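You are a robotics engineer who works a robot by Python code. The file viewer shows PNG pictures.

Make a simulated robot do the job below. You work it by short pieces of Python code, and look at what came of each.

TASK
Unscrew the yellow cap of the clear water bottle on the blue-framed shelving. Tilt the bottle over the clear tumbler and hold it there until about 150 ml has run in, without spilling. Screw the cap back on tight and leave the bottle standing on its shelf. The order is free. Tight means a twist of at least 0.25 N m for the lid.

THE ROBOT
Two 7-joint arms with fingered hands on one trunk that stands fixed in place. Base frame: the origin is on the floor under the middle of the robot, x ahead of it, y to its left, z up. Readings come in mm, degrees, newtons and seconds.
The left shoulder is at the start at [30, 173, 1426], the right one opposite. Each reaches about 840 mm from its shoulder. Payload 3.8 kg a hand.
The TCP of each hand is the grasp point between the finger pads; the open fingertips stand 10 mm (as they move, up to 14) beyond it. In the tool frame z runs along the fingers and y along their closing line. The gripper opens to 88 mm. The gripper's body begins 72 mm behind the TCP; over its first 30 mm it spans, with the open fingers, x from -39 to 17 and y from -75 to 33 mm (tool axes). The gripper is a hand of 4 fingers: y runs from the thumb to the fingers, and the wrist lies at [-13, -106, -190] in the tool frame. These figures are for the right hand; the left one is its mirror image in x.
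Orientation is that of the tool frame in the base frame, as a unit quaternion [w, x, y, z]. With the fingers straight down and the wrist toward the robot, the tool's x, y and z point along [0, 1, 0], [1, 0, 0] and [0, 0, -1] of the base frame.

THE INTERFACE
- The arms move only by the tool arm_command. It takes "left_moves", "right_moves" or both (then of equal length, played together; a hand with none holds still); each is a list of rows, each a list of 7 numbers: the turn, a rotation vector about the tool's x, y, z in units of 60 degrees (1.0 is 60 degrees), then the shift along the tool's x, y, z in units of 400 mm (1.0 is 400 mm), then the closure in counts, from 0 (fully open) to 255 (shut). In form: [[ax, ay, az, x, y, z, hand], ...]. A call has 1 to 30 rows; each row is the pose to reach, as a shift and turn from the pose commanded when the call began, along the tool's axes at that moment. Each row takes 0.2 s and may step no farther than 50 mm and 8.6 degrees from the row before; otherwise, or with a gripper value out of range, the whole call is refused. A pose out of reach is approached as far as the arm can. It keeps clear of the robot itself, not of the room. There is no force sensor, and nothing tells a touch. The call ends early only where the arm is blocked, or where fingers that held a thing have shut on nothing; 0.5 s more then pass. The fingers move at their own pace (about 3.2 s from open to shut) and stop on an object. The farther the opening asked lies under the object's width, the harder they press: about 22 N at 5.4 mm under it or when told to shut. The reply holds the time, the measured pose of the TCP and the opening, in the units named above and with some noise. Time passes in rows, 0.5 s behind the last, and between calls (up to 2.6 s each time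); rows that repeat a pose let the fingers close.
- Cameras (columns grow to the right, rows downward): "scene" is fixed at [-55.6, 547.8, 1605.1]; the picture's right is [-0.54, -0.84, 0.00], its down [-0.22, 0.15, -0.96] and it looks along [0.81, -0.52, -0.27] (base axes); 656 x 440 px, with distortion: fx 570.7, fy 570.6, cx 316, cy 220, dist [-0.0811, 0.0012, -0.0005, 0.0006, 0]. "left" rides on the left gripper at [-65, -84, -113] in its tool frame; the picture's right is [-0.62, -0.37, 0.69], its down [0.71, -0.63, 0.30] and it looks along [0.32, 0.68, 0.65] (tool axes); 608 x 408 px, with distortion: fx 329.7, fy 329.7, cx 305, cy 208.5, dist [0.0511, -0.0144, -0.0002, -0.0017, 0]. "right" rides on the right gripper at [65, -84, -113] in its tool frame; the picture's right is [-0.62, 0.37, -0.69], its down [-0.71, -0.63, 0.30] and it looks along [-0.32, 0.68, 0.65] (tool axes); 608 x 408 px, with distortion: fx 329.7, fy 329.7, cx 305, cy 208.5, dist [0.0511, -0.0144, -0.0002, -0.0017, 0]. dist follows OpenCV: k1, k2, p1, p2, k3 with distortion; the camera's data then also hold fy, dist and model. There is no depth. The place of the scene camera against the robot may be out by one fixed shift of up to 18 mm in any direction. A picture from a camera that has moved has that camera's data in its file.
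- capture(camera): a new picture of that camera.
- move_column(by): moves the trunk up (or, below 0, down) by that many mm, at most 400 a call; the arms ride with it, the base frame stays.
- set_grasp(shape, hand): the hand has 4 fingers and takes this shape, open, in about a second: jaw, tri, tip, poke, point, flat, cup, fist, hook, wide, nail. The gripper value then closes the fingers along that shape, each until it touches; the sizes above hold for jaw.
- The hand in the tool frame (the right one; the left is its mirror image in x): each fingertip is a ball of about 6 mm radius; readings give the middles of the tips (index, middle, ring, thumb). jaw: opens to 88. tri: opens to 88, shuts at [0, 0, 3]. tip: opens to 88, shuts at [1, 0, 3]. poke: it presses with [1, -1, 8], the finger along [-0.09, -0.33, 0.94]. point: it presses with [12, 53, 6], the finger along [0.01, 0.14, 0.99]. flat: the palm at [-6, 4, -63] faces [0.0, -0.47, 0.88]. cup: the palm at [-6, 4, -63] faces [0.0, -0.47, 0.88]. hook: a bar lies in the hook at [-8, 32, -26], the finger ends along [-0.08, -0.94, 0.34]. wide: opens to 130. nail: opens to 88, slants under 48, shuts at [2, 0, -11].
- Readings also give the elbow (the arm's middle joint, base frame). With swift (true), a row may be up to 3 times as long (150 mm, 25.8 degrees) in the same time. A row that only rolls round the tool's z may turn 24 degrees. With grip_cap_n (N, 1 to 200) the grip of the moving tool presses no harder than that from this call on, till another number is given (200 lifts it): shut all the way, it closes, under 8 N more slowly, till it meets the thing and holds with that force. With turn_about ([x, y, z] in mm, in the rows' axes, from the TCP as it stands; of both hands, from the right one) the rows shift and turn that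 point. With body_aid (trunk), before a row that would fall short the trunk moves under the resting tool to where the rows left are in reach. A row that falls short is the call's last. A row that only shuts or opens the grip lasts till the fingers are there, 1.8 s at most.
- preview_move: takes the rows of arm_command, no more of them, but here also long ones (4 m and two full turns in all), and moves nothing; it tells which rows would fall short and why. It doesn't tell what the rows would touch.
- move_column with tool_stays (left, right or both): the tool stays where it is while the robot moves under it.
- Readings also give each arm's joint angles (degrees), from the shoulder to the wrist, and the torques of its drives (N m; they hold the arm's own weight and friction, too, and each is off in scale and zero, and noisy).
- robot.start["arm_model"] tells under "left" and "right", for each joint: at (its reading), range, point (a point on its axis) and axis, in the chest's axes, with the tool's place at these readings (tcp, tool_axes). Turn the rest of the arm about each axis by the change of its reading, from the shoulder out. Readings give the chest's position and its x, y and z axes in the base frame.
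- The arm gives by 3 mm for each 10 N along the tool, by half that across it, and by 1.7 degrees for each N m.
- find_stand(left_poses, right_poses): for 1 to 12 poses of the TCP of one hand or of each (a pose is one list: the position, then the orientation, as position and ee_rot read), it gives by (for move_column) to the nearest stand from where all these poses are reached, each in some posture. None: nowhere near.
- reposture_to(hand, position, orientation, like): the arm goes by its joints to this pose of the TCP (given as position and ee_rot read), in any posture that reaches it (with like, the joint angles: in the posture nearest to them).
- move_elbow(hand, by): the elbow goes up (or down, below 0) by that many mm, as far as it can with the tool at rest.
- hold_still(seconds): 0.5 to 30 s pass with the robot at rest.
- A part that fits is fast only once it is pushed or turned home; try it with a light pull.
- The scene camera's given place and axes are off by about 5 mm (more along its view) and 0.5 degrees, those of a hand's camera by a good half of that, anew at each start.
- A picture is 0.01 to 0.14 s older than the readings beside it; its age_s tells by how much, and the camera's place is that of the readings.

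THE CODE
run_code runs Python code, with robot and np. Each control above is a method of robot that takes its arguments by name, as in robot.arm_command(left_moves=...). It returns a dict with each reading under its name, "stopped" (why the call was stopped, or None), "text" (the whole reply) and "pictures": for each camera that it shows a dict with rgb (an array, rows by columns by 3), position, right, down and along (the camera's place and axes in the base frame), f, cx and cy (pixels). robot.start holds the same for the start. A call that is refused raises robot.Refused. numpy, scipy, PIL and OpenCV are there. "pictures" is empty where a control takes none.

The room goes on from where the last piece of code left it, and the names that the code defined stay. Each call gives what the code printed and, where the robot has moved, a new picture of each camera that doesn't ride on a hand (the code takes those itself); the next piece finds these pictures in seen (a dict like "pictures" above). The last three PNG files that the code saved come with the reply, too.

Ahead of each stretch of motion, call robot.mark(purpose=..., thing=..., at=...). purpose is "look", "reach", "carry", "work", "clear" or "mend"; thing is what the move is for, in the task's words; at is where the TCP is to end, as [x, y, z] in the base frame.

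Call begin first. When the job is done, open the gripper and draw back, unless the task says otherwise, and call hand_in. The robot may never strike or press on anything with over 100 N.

Request:
begin()

```text
The code runs in /workdir/runs/start0.
clock: 0.0
left_position: [362.2, 419.2, 1499.7]
left_ee_rot: [0.001, 0.707, 0.707, 0.0]
left_width: 87.5
left_shape: jaw
left_fingertips: [[-5.5, 48.3, 1.8], [8.7, 50.6, 3.0], [22.7, 49.9, 0.4], [-0.1, -50.3, 1.0]]
left_joint angles: [22.8, -11.3, -9.2, 105.4, 5.0, 44.8, -41.5]
left_joint torques: [-1.4, -5.41, 2.1, -5.1, 0.29, -0.42, 0.02]
left_elbow: [1.3, 277.0, 1728.0]
right_position: [429.2, 6.7, 1494.8]
right_ee_rot: [0.0, 0.707, 0.707, 0.0]
right_width: 87.7
right_shape: jaw
right_fingertips: [[4.5, 48.7, 2.1], [-8.9, 49.1, 3.0], [-23.2, 50.4, -0.3], [-0.3, -50.4, 0.6]]
right_joint angles: [-52.7, 13.4, -14.8, 107.4, -46.0, 48.9, 60.1]
right_joint torques: [-2.0, -5.32, 1.29, -4.05, -0.43, -0.21, -0.02]
right_elbow: [102.9, -200.9, 1739.2]
trunk travel left (down, up): [-433.0, 157.0]
chest position: [0.9, 0.8, 1426.0]
chest axes: [[1.0, 0.0, -0.0002], [0.0, 1.0, -0.0001], [0.0002, 0.0001, 1.0]]
at 0 s; pictures: scene
```

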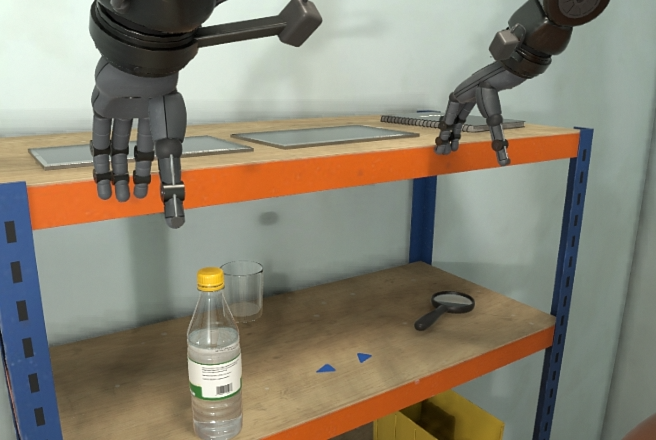

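```python
import json, cv2
from PIL import Image
s=robot.start
print(s.keys())
print(s['arm_model'])
pics={}
for c in ['scene','left','right']:
    r=robot.capture(camera=c)
    p=r['pictures'][c]; pics[c]=p
    print(c,{k:v for k,v in p.items() if k!='rgb'})
    im=Image.fromarray(p['rgb']); im=im.resize((im.width*2,im.height*2),Image.LANCZOS); im.save(f'{c}0.png')
print(r['text'])
```

```text
dict_keys(['stopped', 'text', 'clock', 'left_position', 'left_ee_rot', 'left_width', 'left_shape', 'left_fingertips', 'left_joint angles', 'left_joint torques', 'left_elbow', 'right_position', 'right_ee_rot', 'right_width', 'right_shape', 'right_fingertips', 'right_joint angles', 'right_joint torques', 'right_elbow', 'trunk travel left (down, up)', 'chest position', 'chest axes', 'pictures', 'arm_model'])
{'left': {'at': [22.82, -11.34, -9.16, 105.44, 4.96, 44.79, -41.46], 'range': [[-129.0, 129.0], [-84.0, 118.0], [-147.0, 147.0], [2.0, 147.0], [-164.0, 164.0], [-115.0, 115.0], [-172.0, 172.0]], 'point': [[29.8, 119.1, -148.3], [29.8, 173.3, 0.3], [12.2, 198.9, 91.9], [0.8, 278.3, 305.8], [83.2, 337.1, 314.5], [255.0, 431.5, 264.2], [297.1, 431.5, 208.3]], 'axis': [[-0.0002, 0.3428, 0.9394], [-0.3878, 0.8659, -0.3161], [0.1814, -0.2645, -0.9472], [-0.5267, 0.7873, -0.3207], [-0.8488, -0.4665, 0.2488], [-0.5287, 0.7495, -0.3985], [-0.602, 0.0, 0.7985]], 'slides': [False, False, False, False, False, False, False], 'tcp': [361.0, 418.9, 74.4], 'tool_axes': [[0.0, 1.0, 0.0001], [1.0, 0.0, 0.0002], [0.0002, 0.0001, -1.0]]}, 'right': {'at': [-52.72, 13.45, -14.84, 107.38, -46.0, 48.86, 60.07], 'range': [[-129.0, 129.0], [-84.0, 118.0], [-147.0, 147.0], [2.0, 147.0], [-164.0, 164.0], [-115.0, 115.0], [-172.0, 172.0]], 'point': [[29.8, -119.3, -148.3], [29.8, -173.6, 0.3], [43.4, -189.0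, 94.8], [102.6, -202.6, 315.0], [181.8, -139.1, 319.5], [322.7, -7.0, 259.0], [364.8, -7.0, 203.1]], 'axis': [[0.0002, 0.343, -0.9394], [-0.7957, 0.569, 0.2076], [0.1407, -0.1598, 0.9771], [-0.6182, 0.7566, 0.2128], [0.696, 0.6528, -0.2991], [-0.6922, 0.4991, -0.5214], [0.6018, 0.0003, -0.7987]], 'slides': [False, False, False, False, False, False, False], 'tcp': [428.6, 5.7, 69.2], 'tool_axes': [[-0.0001, 1.0, 0.0002], [1.0, 0.0001, 0.0], [0.0, 0.0002, -1.0]]}}
scene {'position': array([ -55.6,  547.8, 1605.1]), 'right': array([-0.544 , -0.8391,  0.    ]), 'down': array([-0.2249,  0.1458, -0.9634]), 'along': array([ 0.8084, -0.5241, -0.2681]), 'f': 570.7, 'cx': 316.0, 'cy': 220.0, 'fy': 570.6, 'dist': array([-0.0811,  0.0012, -0.0005,  0.0006,  0.    ]), 'model': 'radial', 'age_s': 0.084}
left {'position': array([ 275.7,  354.1, 1612.6]), 'right': array([-0.3688, -0.6193, -0.6932]), 'down': array([-0.6305,  0.7146, -0.3031]), 'along': array([ 0.683 ,  0.3252, -0.654 ]), 'f': 329.7, 'cx': 305.0, 'cy': 208.5, 'fy': 329.7, 'dist': array([ 0.0511, -0.0144, -0.0002, -0.0017,  0.    ]), 'model': 'radial', 'age_s': 0.087}
right {'position': array([ 344.7,   70.5, 1608.4]), 'right': array([ 0.3672, -0.6206,  0.6928]), 'down': array([-0.63  , -0.7139, -0.3056]), 'along': array([ 0.6843, -0.3243, -0.6532]), 'f': 329.7, 'cx': 305.0, 'cy': 208.5, 'fy': 329.7, 'dist': array([ 0.0511, -0.0144, -0.0002, -0.0017,  0.    ]), 'model': 'radial', 'age_s': 0.09}
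taken
at 0 s; pictures: scene0.png, left0.png, right0.png
```

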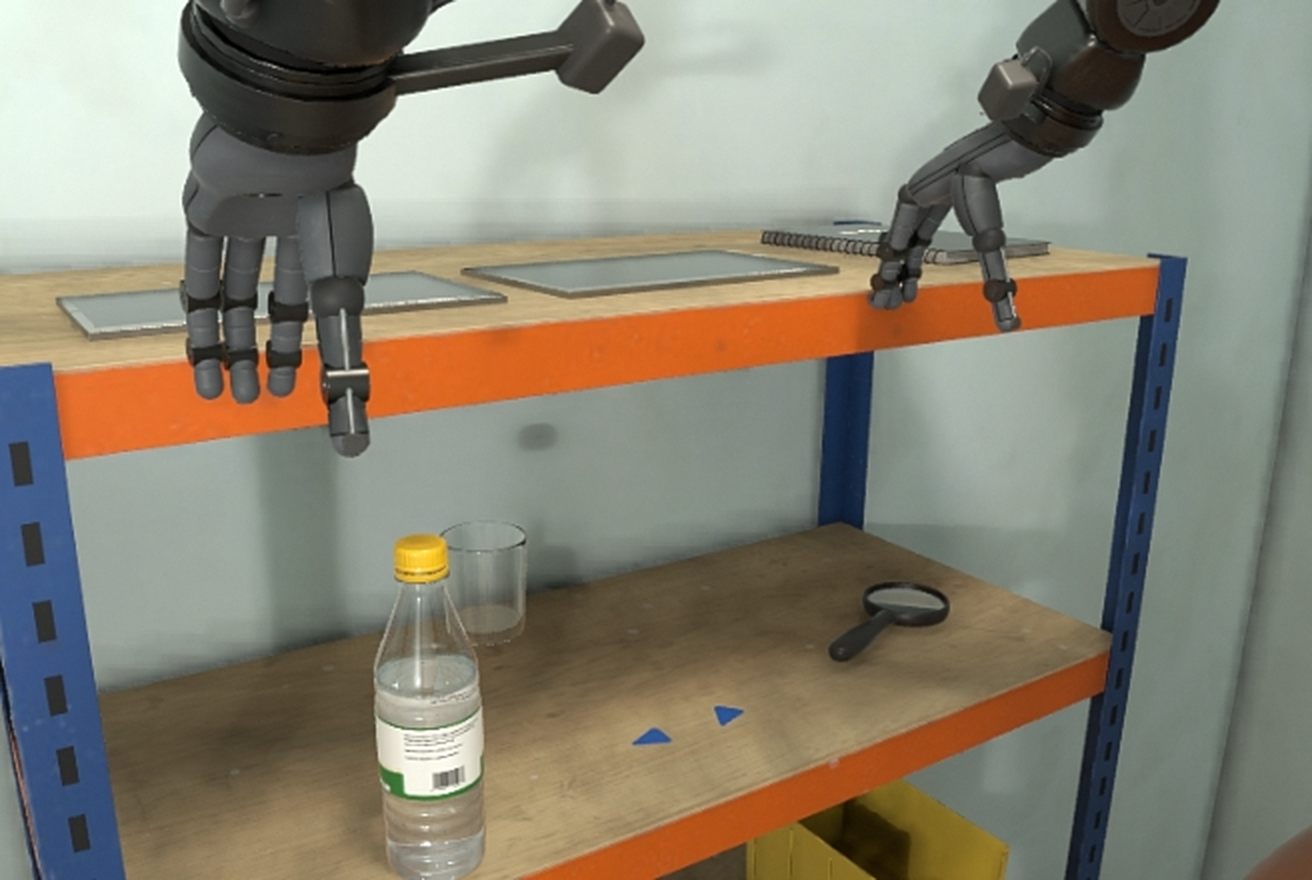

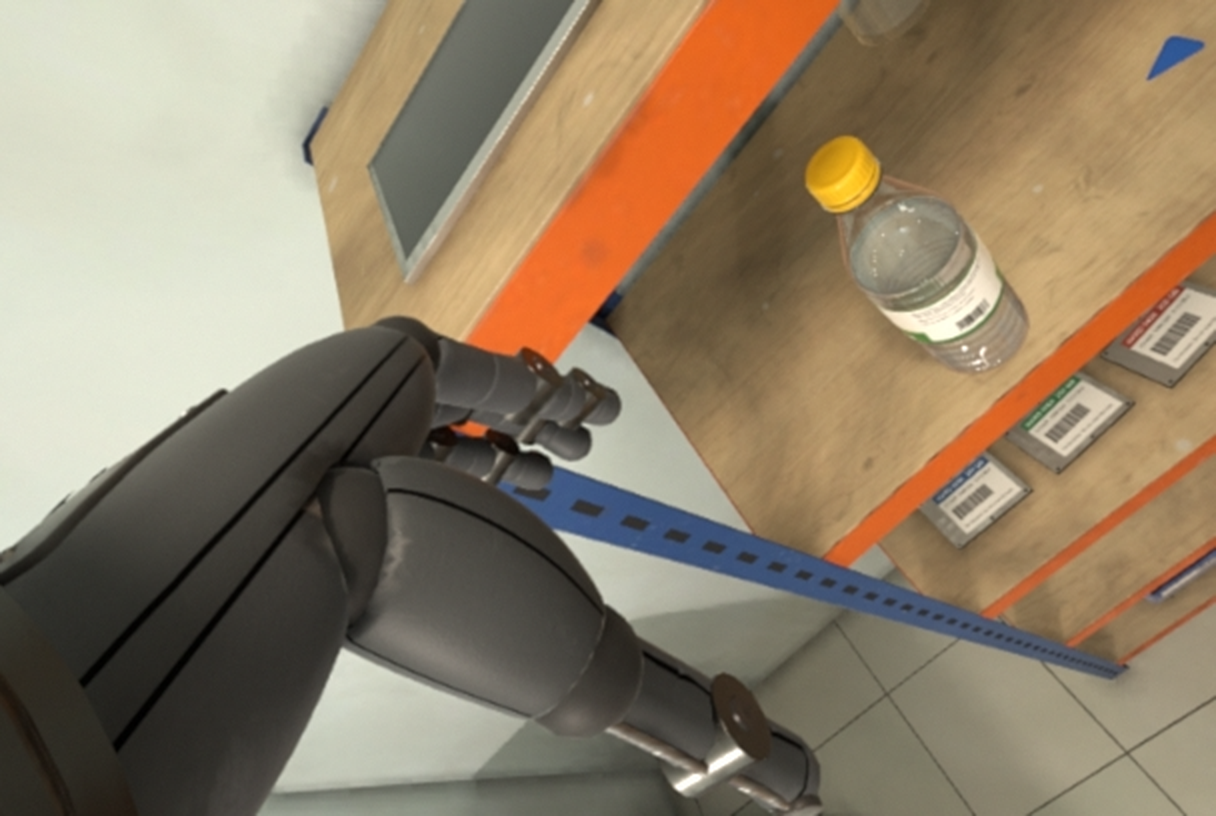

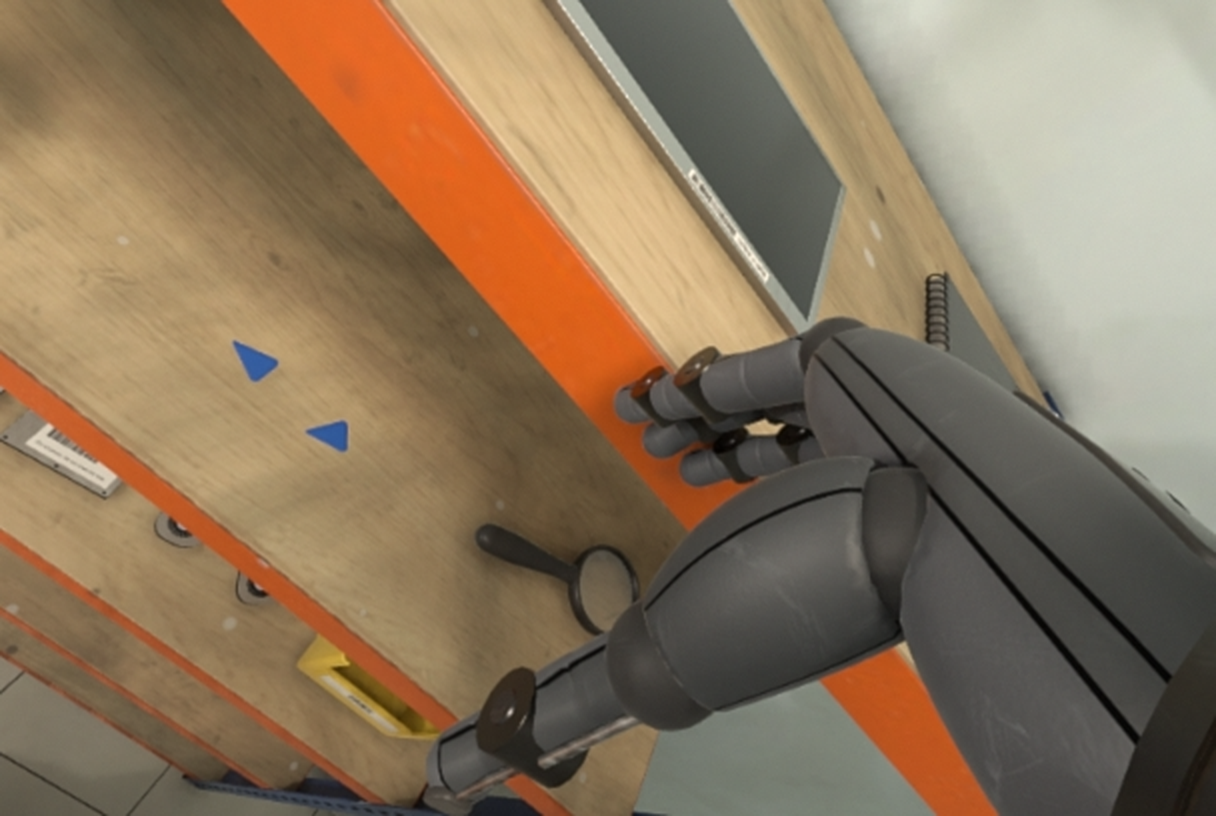

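```python
from scipy.spatial.transform import Rotation as Rot
from PIL import ImageDraw
def K(p): return np.array([[p['f'],0,p['cx']],[0,p.get('fy',p['f']),p['cy']],[0,0,1.]])
def ray(p,u,v):
    xy=cv2.undistortPoints(np.array([[[u,v]]],float),K(p),np.array(p['dist'],float))[0,0]
    d=xy[0]*np.array(p['right'])+xy[1]*np.array(p['down'])+np.array(p['along'])
    return np.array(p['position'],float),d/np.linalg.norm(d)
def proj(p,X):
    X=np.atleast_2d(np.array(X,float))-p['position']
    C=np.stack([X@p['right'],X@p['down'],X@p['along']],1)
    uv,_=cv2.projectPoints(C,np.zeros(3),np.zeros(3),K(p),np.array(p['dist'],float))
    return uv[:,0,:]
def tri(obs):
    A=np.zeros((3,3));b=np.zeros(3);R=[ray(*o) for o in obs]
    for o,d in R:
        M=np.eye(3)-np.outer(d,d);A+=M;b+=M@o
    X=np.linalg.solve(A,b)
    return X.round(1),[round(float(np.linalg.norm(np.cross(X-o,d))),1) for o,d in R]
def onz(p,u,v,z):
    o,d=ray(p,u,v); return (o+d*(z-o[2])/d[2]).round(1)
def onx(p,u,v,x):
    o,d=ray(p,u,v); return (o+d*(x-o[0])/d[0]).round(1)
def zoom(p,box,name,k=6,pts=None,grid=10,lines=None,gain=None):
    x0,y0,x1,y1=box
    a=p['rgb']
    im=Image.fromarray(a).crop(box)
    if gain:
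        from PIL import ImageOps
        im=ImageOps.autocontrast(im,cutoff=0.5,preserve_tone=True)
    im=im.resize(((x1-x0)*k,(y1-y0)*k),Image.BICUBIC)
    d=ImageDraw.Draw(im)
    f=lambda u,v:((u-x0+.5)*k,(v-y0+.5)*k)
    if grid:
        for u in range((x0//grid+1)*grid,x1,grid):
            X=f(u,0)[0]; d.line([(X,0),(X,8)],fill=(255,0,0)); d.text((X+2,8),str(u),fill=(255,0,0))
        for v in range((y0//grid+1)*grid,y1,grid):
            Y=f(0,v)[1]; d.line([(0,Y),(8,Y)],fill=(255,0,0)); d.text((10,Y-5),str(v),fill=(255,0,0))
    if pts is not None:
        for u,v in pts:
            X,Y=f(u,v); d.ellipse([X-1.2,Y-1.2,X+1.2,Y+1.2],fill=(255,0,255))
    im.save(name)
zoom(pics['scene'],(170,250,290,440),'a.png',k=6)
zoom(pics['left'],(380,0,540,200),'b.png',k=6)
S,L,Rr=pics['scene'],pics['left'],pics['right']
print('cap top',tri([(S,210,272),(L,418.5,84.5)]))
print('tri1',tri([(S,326.5,368.5),(L,587,26.5),(Rr,127,180.5)]))
print('tri2',tri([(S,363,357),(Rr,166,217)]))
print('mag handle end',tri([(S,418,326),(Rr,243,268)]))
```

```text
cap top (array([ 527.3,  310.5, 1369.2]), [5.0, 5.0])
tri1 (array([ 595.8,  102.4, 1143.1]), [3.7, 5.0, 2.4])
tri2 (array([ 599.3,   30.3, 1141.3]), [1.6, 1.6])
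mag handle end (array([ 622.5, -112.6, 1148.9]), [2.6, 2.6])
at 0 s; pictures: a.png, b.png
```

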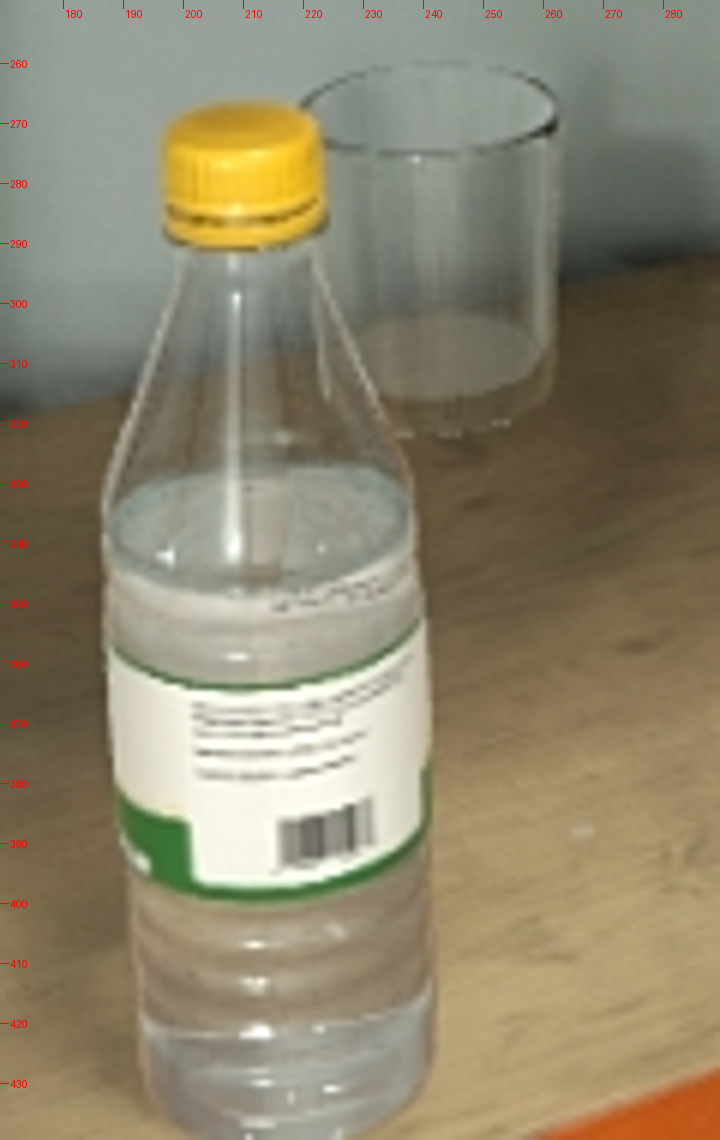

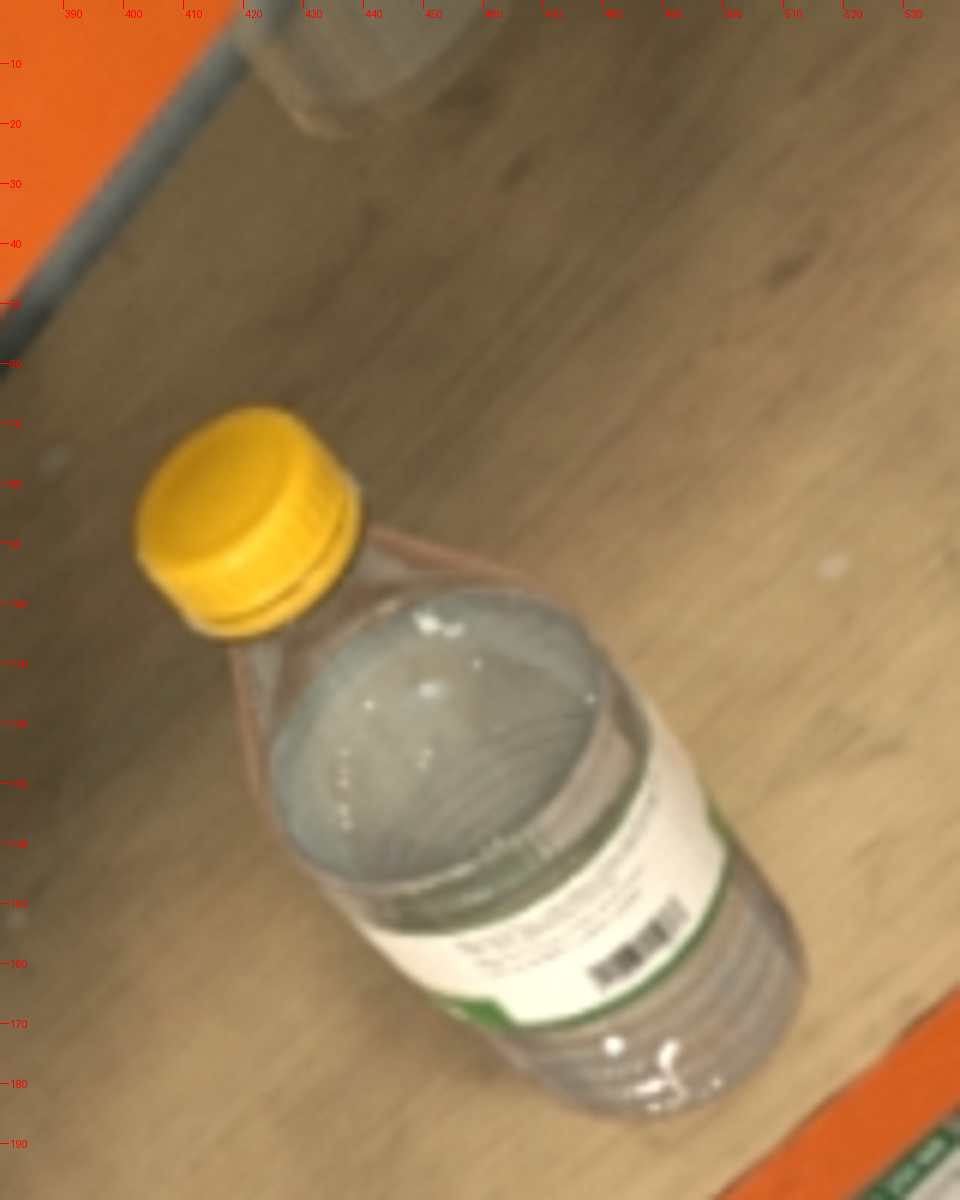

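```python
def Rq(q): return Rot.from_quat([q[1],q[2],q[3],q[0]]).as_matrix()
def qR(R):
    q=Rot.from_matrix(R).as_quat(); return [q[3],q[0],q[1],q[2]]
def tips(r,h): return np.array(r[h+'_position'])+np.array(r[h+'_fingertips'])@Rq(r[h+'_ee_rot']).T
tl,tr=tips(s,'left'),tips(s,'right')
print(proj(S,tl),proj(S,tr))
zoom(S,(80,150,200,240),'a.png',k=8,pts=proj(S,tl))
zoom(S,(420,110,530,180),'b.png',k=8,pts=proj(S,tr))
zoom(L,(230,160,430,408),'c.png',k=4,pts=proj(L,tl))
```

```text
[[148.15028144 194.77257776]
 [130.73173165 197.80025623]
 [113.7315568  197.0733674 ]
 [183.18365019 221.65800399]] [[438.44184256 151.19908137]
 [445.49763148 151.032866  ]
 [452.57214344 147.60744994]
 [501.5012089  160.59550852]]
at 0 s; pictures: a.png, b.png, c.png
```

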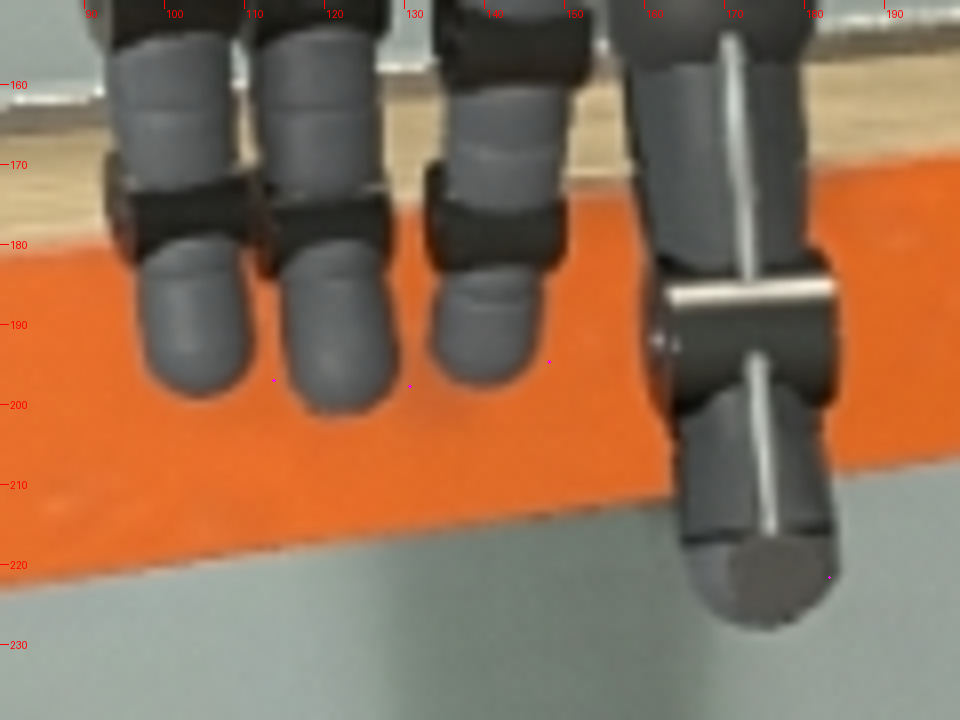

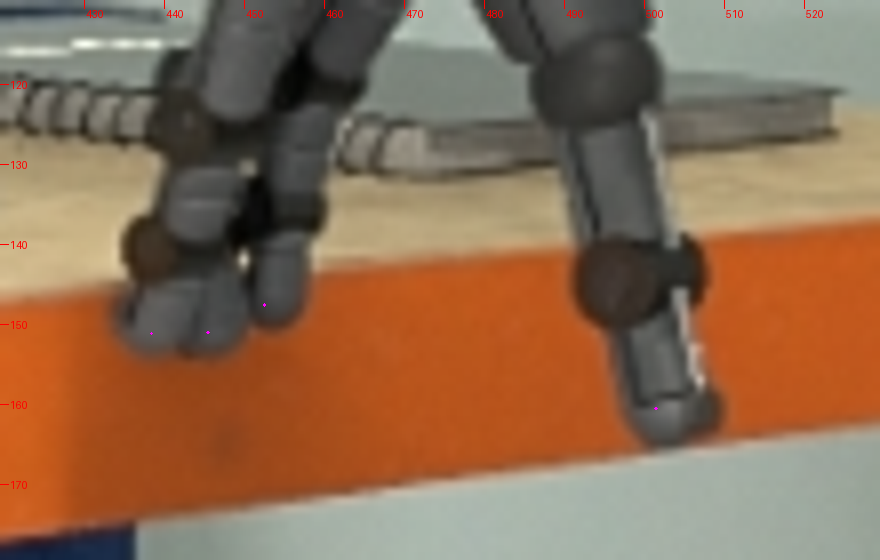

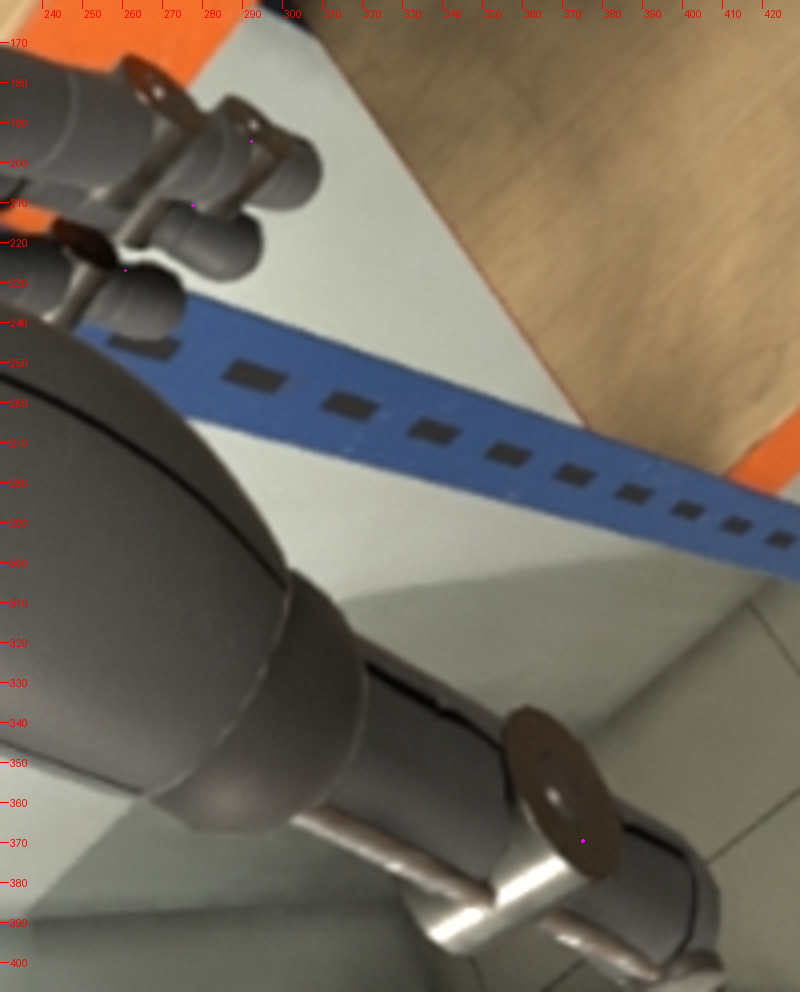

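```python
zoom(Rr,(190,160,400,408),'a.png',k=4,pts=proj(Rr,tr))
zoom(Rr,(0,0,330,330),'b.png',k=3,grid=20)
zoom(S,(250,250,600,440),'c.png',k=4,grid=20)
```

```text
at 0 s; pictures: a.png, b.png, c.png
```

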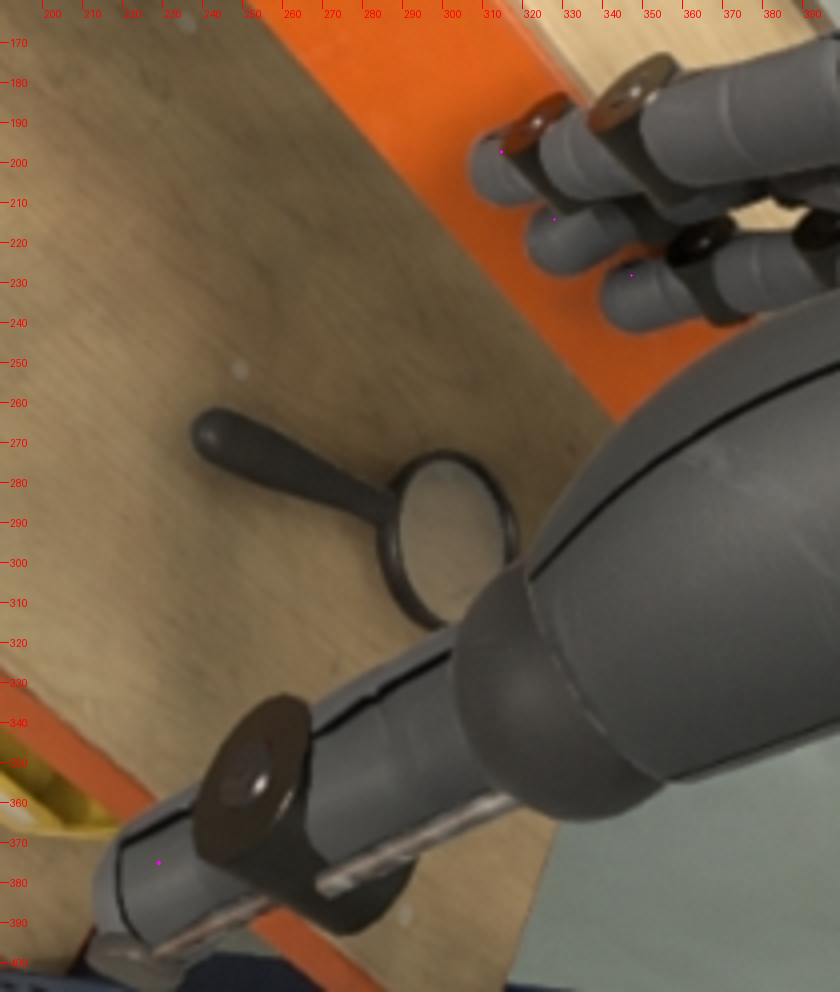

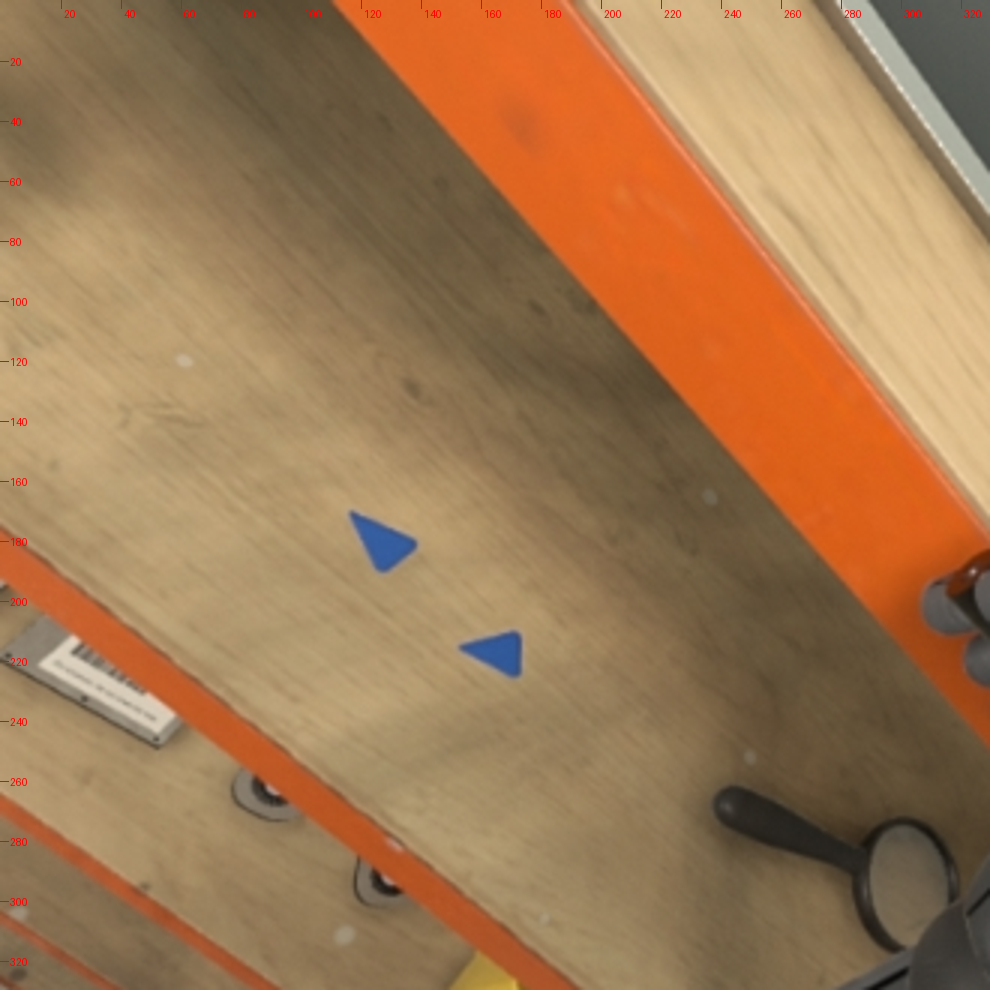

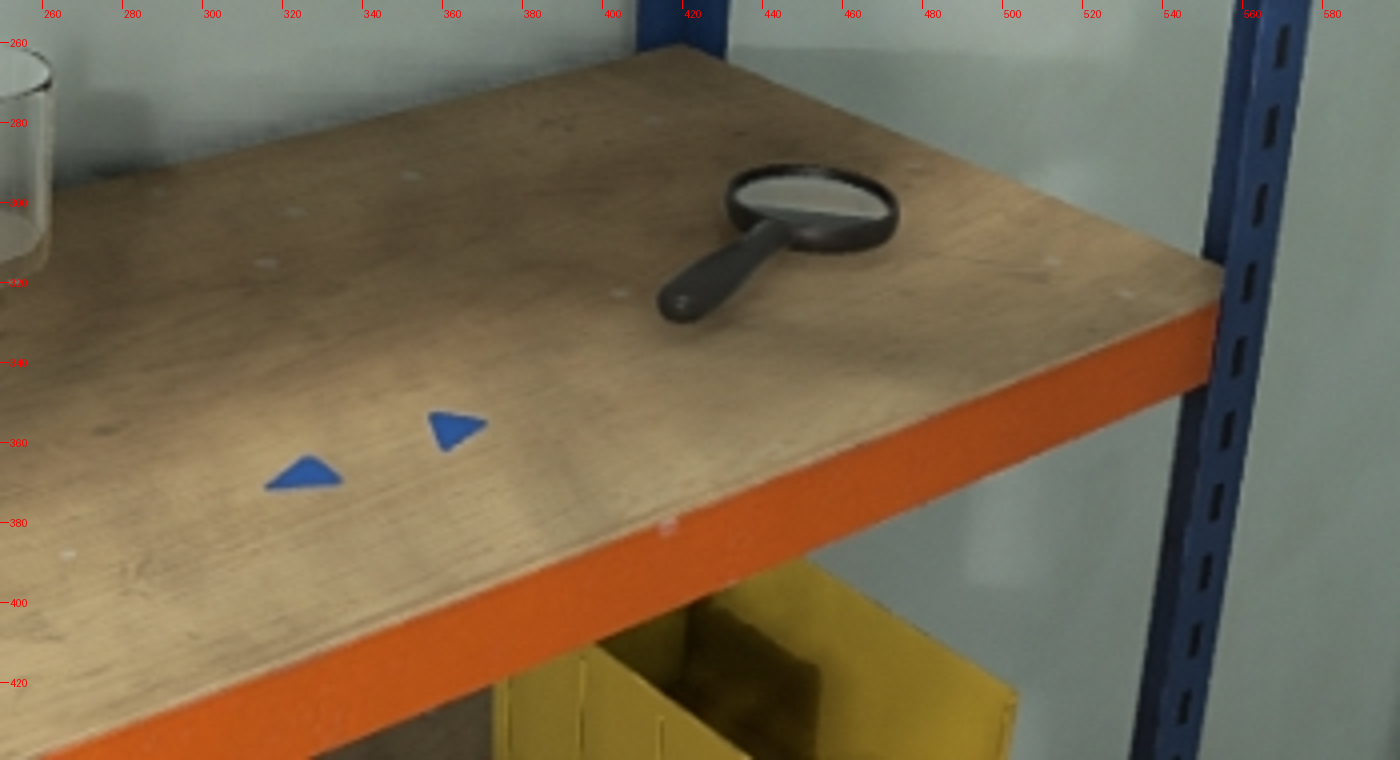

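```python
from scipy.optimize import least_squares
def corr(p,e):
    B=np.stack([p['right'],p['down'],p['along']],1)
    U,_,Vt=np.linalg.svd(B); B=U@Vt
    q=dict(p); q['position']=np.array(p['position'])+B@e[:3]
    B2=B@Rot.from_rotvec(np.radians(e[3:6])).as_matrix()
    q['right'],q['down'],q['along']=B2[:,0],B2[:,1],B2[:,2]
    return q
def blue_centroid(p,u,v,r=16):
    a=p['rgb'][max(0,v-r):v+r,u-r:u+r].astype(float); m=(a[...,2]-a[...,0])>0
    yy,xx=np.nonzero(m); return xx.mean()+u-r,yy.mean()+max(0,v-r)
t1={'S':blue_centroid(S,326,368),'L':blue_centroid(L,587,27,20),'R':blue_centroid(Rr,127,180)}
t2={'S':blue_centroid(S,363,357),'R':blue_centroid(Rr,165,217)}
print(t1,t2)
feat={'A':{'S':(266.5,388),'L':(518,93.7),'R':(61,119.6)},'t1':t1,'t2':t2,
'C':{'S':(404.5,322.8),'R':(249.5,251.8)},'D':{'S':(316,315),'R':(236,165)},'F':{'S':(512.5,314.7),'R':(291,388)},
'E':{'S':(416.5,381),'R':(131,281)},'cap':{'S':(209.7,271.5),'L':(416.7,80.8)}}
cams={'S':S,'L':L,'R':Rr}
for k,f in feat.items(): print(k,tri([(cams[c],*uv) for c,uv in f.items()]))
print(tri([(S,275.5,357),(Rr,137,129)]),tri([(S,275.5,357),(L,510,44)]))
plane=['A','t1','t2','C','D','F']
tipobs=[('S',tl,[(140,191),(122,194.4),(104.1,192.2),(174.7,218.8)],1.3),('S',tr,[(438.5,149.5),(446,149.7),(453.6,146.2),(502,160.3)],1.),
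('L',tl,[(300,202),(285,220),(266,234.5),(392,384)],2.5),('R',tr,[(316.5,201.5),(330.5,218.5),(349.3,233),(230,381)],2.5)]
names=list(feat)
def res(x):
    E={c:x[6*i:6*i+6] for i,c in enumerate('SLR')}; C={c:corr(cams[c],E[c]) for c in 'SLR'}
    r=[E['S']/np.array([10,10,12,.5,.5,.5]),E['L']/np.array([3,3,4,.35,.35,.35]),E['R']/np.array([3,3,4,.35,.35,.35])]
    for c,X,uv,sg in tipobs: r.append(((proj(C[c],X)-np.array(uv))/sg).ravel())
    for i,k in enumerate(names):
        X=x[19+3*i:22+3*i]
        for c,uv in feat[k].items(): r.append((proj(C[c],X)[0]-uv)/0.5)
        if k in plane: r.append([(X[2]-x[18])/0.7])
    return np.concatenate(r)
x0=np.concatenate([np.zeros(18),[1142]]+[tri([(cams[c],*uv) for c,uv in feat[k].items()])[0] for k in names])
o=least_squares(res,x0,loss='soft_l1')
np.set_printoptions(precision=2,suppress=True,linewidth=150)
print(o.x[:18].reshape(3,6),o.x[18]);print(dict(zip(names,o.x[19:].reshape(-1,3))));print(o.fun)
print(np.sqrt(np.diag(np.linalg.inv(o.jac.T@o.jac))))
ERR={'scene':o.x[:6],'left':o.x[6:12],'right':o.x[12:18]}
```

```text
{'S': (np.float64(325.9428571428571), np.float64(368.5047619047619)), 'L': (np.float64(586.9270833333334), np.float64(26.479166666666668)), 'R': (np.float64(127.07499999999999), np.float64(180.49166666666667))} {'S': (np.float64(362.94565217391306), np.float64(356.7282608695652)), 'R': (np.float64(165.71219512195123), np.float64(217.10731707317072))}
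A (array([ 597.7,  206.5, 1142.1]), [4.5, 5.3, 2.2])
t1 (array([ 596.3,  102.5, 1142.8]), [4.2, 5.2, 2.4])
t2 (array([ 598.6,   30.7, 1142.2]), [1.8, 1.8])
C (array([ 656.7, -109.3, 1142.6]), [1.3, 1.3])
D (array([ 771.5,    9.4, 1143. ]), [2.2, 2.2])
F (array([ 525. , -268.5, 1171.3]), [15.5, 15.5])
E (array([ 501.7,    2.7, 1137.4]), [1.1, 1.1])
cap (array([ 534.7,  308.1, 1367. ]), [4.8, 4.8])
(array([ 674.2,  150.6, 1141.8]), [2.6, 2.6]) (array([ 654.4,  160. , 1155.7]), [3.2, 3.2])
[[ 2.23  2.48 13.47  0.11  0.07 -0.2 ]
 [-5.06 -3.31  2.42  0.23  0.14 -0.07]
 [-0.12 -1.24  0.45  0.29 -0.3  -0.29]] 1150.9240293041266
{'A': array([ 593.78,  206.56, 1150.68]), 't1': array([ 593.21,  104.09, 1150.79]), 't2': array([ 592.21,   34.19, 1150.74]), 'C': array([ 649.97, -102.7 , 1150.87]), 'D': array([ 760.93,   14.2 , 1151.2 ]), 'F': array([ 527.63, -293.41, 1151.32]), 'E': array([ 498.6 ,    5.83, 1144.58]), 'cap': array([ 543.61,  303.01, 1363.96])}
[ 0.22  0.25  1.12  0.22  0.14 -0.41 -1.69 -1.1   0.6   0.65  0.39 -0.2  -0.04 -0.41  0.11  0.83 -0.87 -0.84  0.02  0.36  0.02  0.06  0.24  1.08
 -0.16 -0.17 -0.04  0.05 -0.36 -0.26 -0.76 -0.18  0.79 -1.3   0.18  0.01  0.14 -0.82  0.85 -0.06 -0.69  0.2   0.15 -0.05 -0.17 -0.1   0.05 -0.2
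  0.02  0.02  0.03 -0.2   0.43 -0.04 -0.   -0.56 -0.35  0.21 -0.21 -0.12 -0.07 -0.17 -0.02 -0.18 -0.   -0.51 -0.2   0.06 -0.27 -1.   -0.48 -0.13
  1.1  -0.08 -0.61  0.56  0.28  0.52  0.39 31.13 13.6   0.29 -2.49  0.56 -0.5  -0.12  0.    0.43  0.48  0.12 -0.36  0.08]
[2.73 1.97 2.59 0.2  0.24 0.2  1.03 1.45 1.87 0.33 0.25 0.23 1.18 1.19 1.65 0.27 0.36 0.26 3.34 3.21 1.85 3.33 3.18 2.31 3.28 3.32 2.63 3.33 4.24
 3.85 3.43 5.1  3.15 3.5  4.32 6.14 3.45 2.66 2.59 3.   2.65 1.23 1.89]
at 0 s; pictures: none, as the robot has not moved
```

```python
del feat['F']; plane.remove('F'); names=list(feat)
feat['B']={'S':(275.5,357),'R':(137,129)}; plane.append('B'); names=list(feat)
x0=np.concatenate([np.zeros(18),[1142]]+[tri([(cams[c],*uv) for c,uv in feat[k].items()])[0] for k in names])
o=least_squares(res,x0,loss='soft_l1')
print(o.x[:18].reshape(3,6),o.x[18]);print(dict(zip(names,o.x[19:].reshape(-1,3))))
ERR={'scene':o.x[:6],'left':o.x[6:12],'right':o.x[12:18]}
ZS=o.x[18]
Sc,Lc,Rc=corr(S,ERR['scene']),corr(L,ERR['left']),corr(Rr,ERR['right'])
print('front edge',[onz(Sc,u,v,ZS) for u,v in [(258,439),(400,384),(555,324)]],[onz(Lc,u/2,v/2,ZS) for u,v in [(822,558),(1214,211)]],[onz(Rc,u,v,ZS) for u,v in [(0,174.5),(193,329)]])
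print('back edge',[onz(Sc,u,v,ZS) for u,v in [(50,346),(170,320),(300,288.5),(420,260)]])
print('left edge',[onz(Lc,u/2,v/2,ZS) for u,v in [(617,336),(752,531)]])
# upper beam: intersect planes
def plane_of(p,a,b):
    o,d1=ray(p,*a);_,d2=ray(p,*b);n=np.cross(d1,d2);n/=np.linalg.norm(n);return n,n@o
def line_at(pl,y):
    A=np.array([[n[0],n[2]] for n,c in pl]);b=np.array([c-n[1]*y for n,c in pl]);return np.linalg.lstsq(A,b,rcond=None)[0]
lo=[plane_of(Sc,(33,229.5),(576,157)),plane_of(Lc,(419,0),(278,182)),plane_of(Rc,(110,0),(344,264.5))]
hi=[plane_of(Sc,(27,187),(579,133)),plane_of(Lc,(355,0),(233,169)),plane_of(Rc,(190,0),(336,184))]
for y in (400,200,0): print(y,line_at(lo,y),line_at(hi,y))
print('bottle base S',onz(Sc,217.5,427,ZS+5),'L',onz(Lc,488.5,163,ZS+5))
print('tumbler base',onz(Sc,242.5,314,ZS),onz(Lc,443,0,ZS))
zoom(S,(0,170,120,440),'a.png',k=4)
```

```text
[[ 3.69  1.37 12.39 -0.01 -0.06 -0.38]
 [-4.9  -3.25  2.39  0.26  0.1  -0.06]
 [-0.5  -2.22 -0.35 -0.01 -0.08 -0.15]] 1147.7109967696038
{'A': array([ 596.16,  205.55, 1147.62]), 't1': array([ 595.37,  102.49, 1147.79]), 't2': array([ 594.23,   32.17, 1147.71]), 'C': array([ 652.5 , -106.01, 1147.72]), 'D': array([ 764.84,   11.36, 1147.78]), 'E': array([ 498.97,    4.52, 1143.29]), 'cap': array([ 545.15,  302.62, 1362.55]), 'B': array([ 667.52,  150.37, 1147.64])}
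front edge [array([ 497.7,  269.8, 1147.7]), array([ 500.5,   35.5, 1147.7]), array([ 497.9, -332.9, 1147.7])] [array([ 496.9,  492.2, 1147.7]), array([ 498.5,  177.5, 1147.7])] [array([ 500.2,  184. , 1147.7]), array([ 499.7, -100.9, 1147.7])]
back edge [array([ 892.4,  454.9, 1147.7]), array([ 886.5,  248.8, 1147.7]), array([ 890.8,  -30.5, 1147.7]), array([ 890.2, -363.4, 1147.7])]
left edge [array([ 850.1,  525.5, 1147.7]), array([ 553.4,  525.6, 1147.7])]
400 [ 497.79 1454.66] [ 500.34 1493.73]
200 [ 500.24 1454.05] [ 501.22 1493.28]
0 [ 502.69 1453.44] [ 502.1  1492.83]
bottle base S [ 540.4  305.6 1152.7] L [ 545.8  300.7 1152.7]
tumbler base [ 841.1  124.8 1147.7] [ 857.7  120.5 1147.7]
at 0 s; pictures: a.png
```

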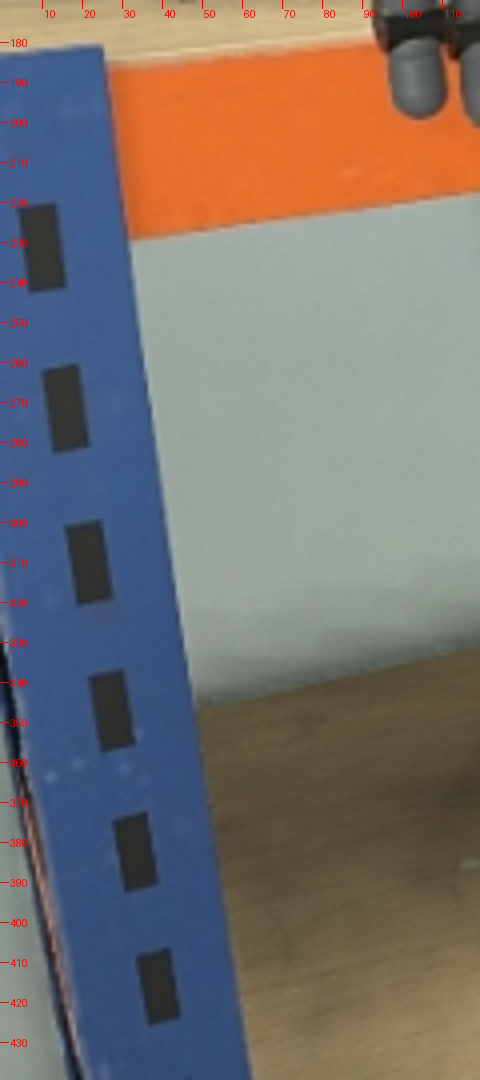

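```python
def circ(c,r,n=48,R=np.eye(3)):
    t=np.linspace(0,2*np.pi,n,endpoint=False); return np.array(c)+np.stack([r*np.cos(t),r*np.sin(t),0*t],1)@R.T
def avgcap(c,n=6):
    rs=[robot.capture(camera=c) for _ in range(n)]
    ps=[r['pictures'][c] for r in rs]; p=dict(ps[-1])
    p['rgb']=np.mean([q['rgb'] for q in ps],0).round().astype(np.uint8)
    for k in ['position','right','down','along']: p[k]=np.mean([q[k] for q in ps],0)
    q=corr(p,ERR[c]); q['raw']=p
    return q
S0=avgcap('scene');L0=avgcap('left')
print(L0['raw']['position'],L['position'])
B=np.array([543.5,303.]);T=np.array([843,124.])
P=np.vstack([circ([*B,1362.5],15),circ([*B,1342],16),circ([*B,1277],32.5),circ([*B,1160],32.5),circ([*T,ZS],37),circ([*T,ZS+93],39)])
zoom(S0,(170,250,290,440),'a.png',k=6,pts=proj(S0,P))
zoom(L0,(380,0,540,200),'b.png',k=6,pts=proj(Lc,P))
zoom(S0,(210,252,274,330),'c.png',k=14,gain=1)
```

```text
[ 275.7  354.1 1612.6] [ 275.7  354.1 1612.6]
at 0 s; pictures: a.png, b.png, c.png
```

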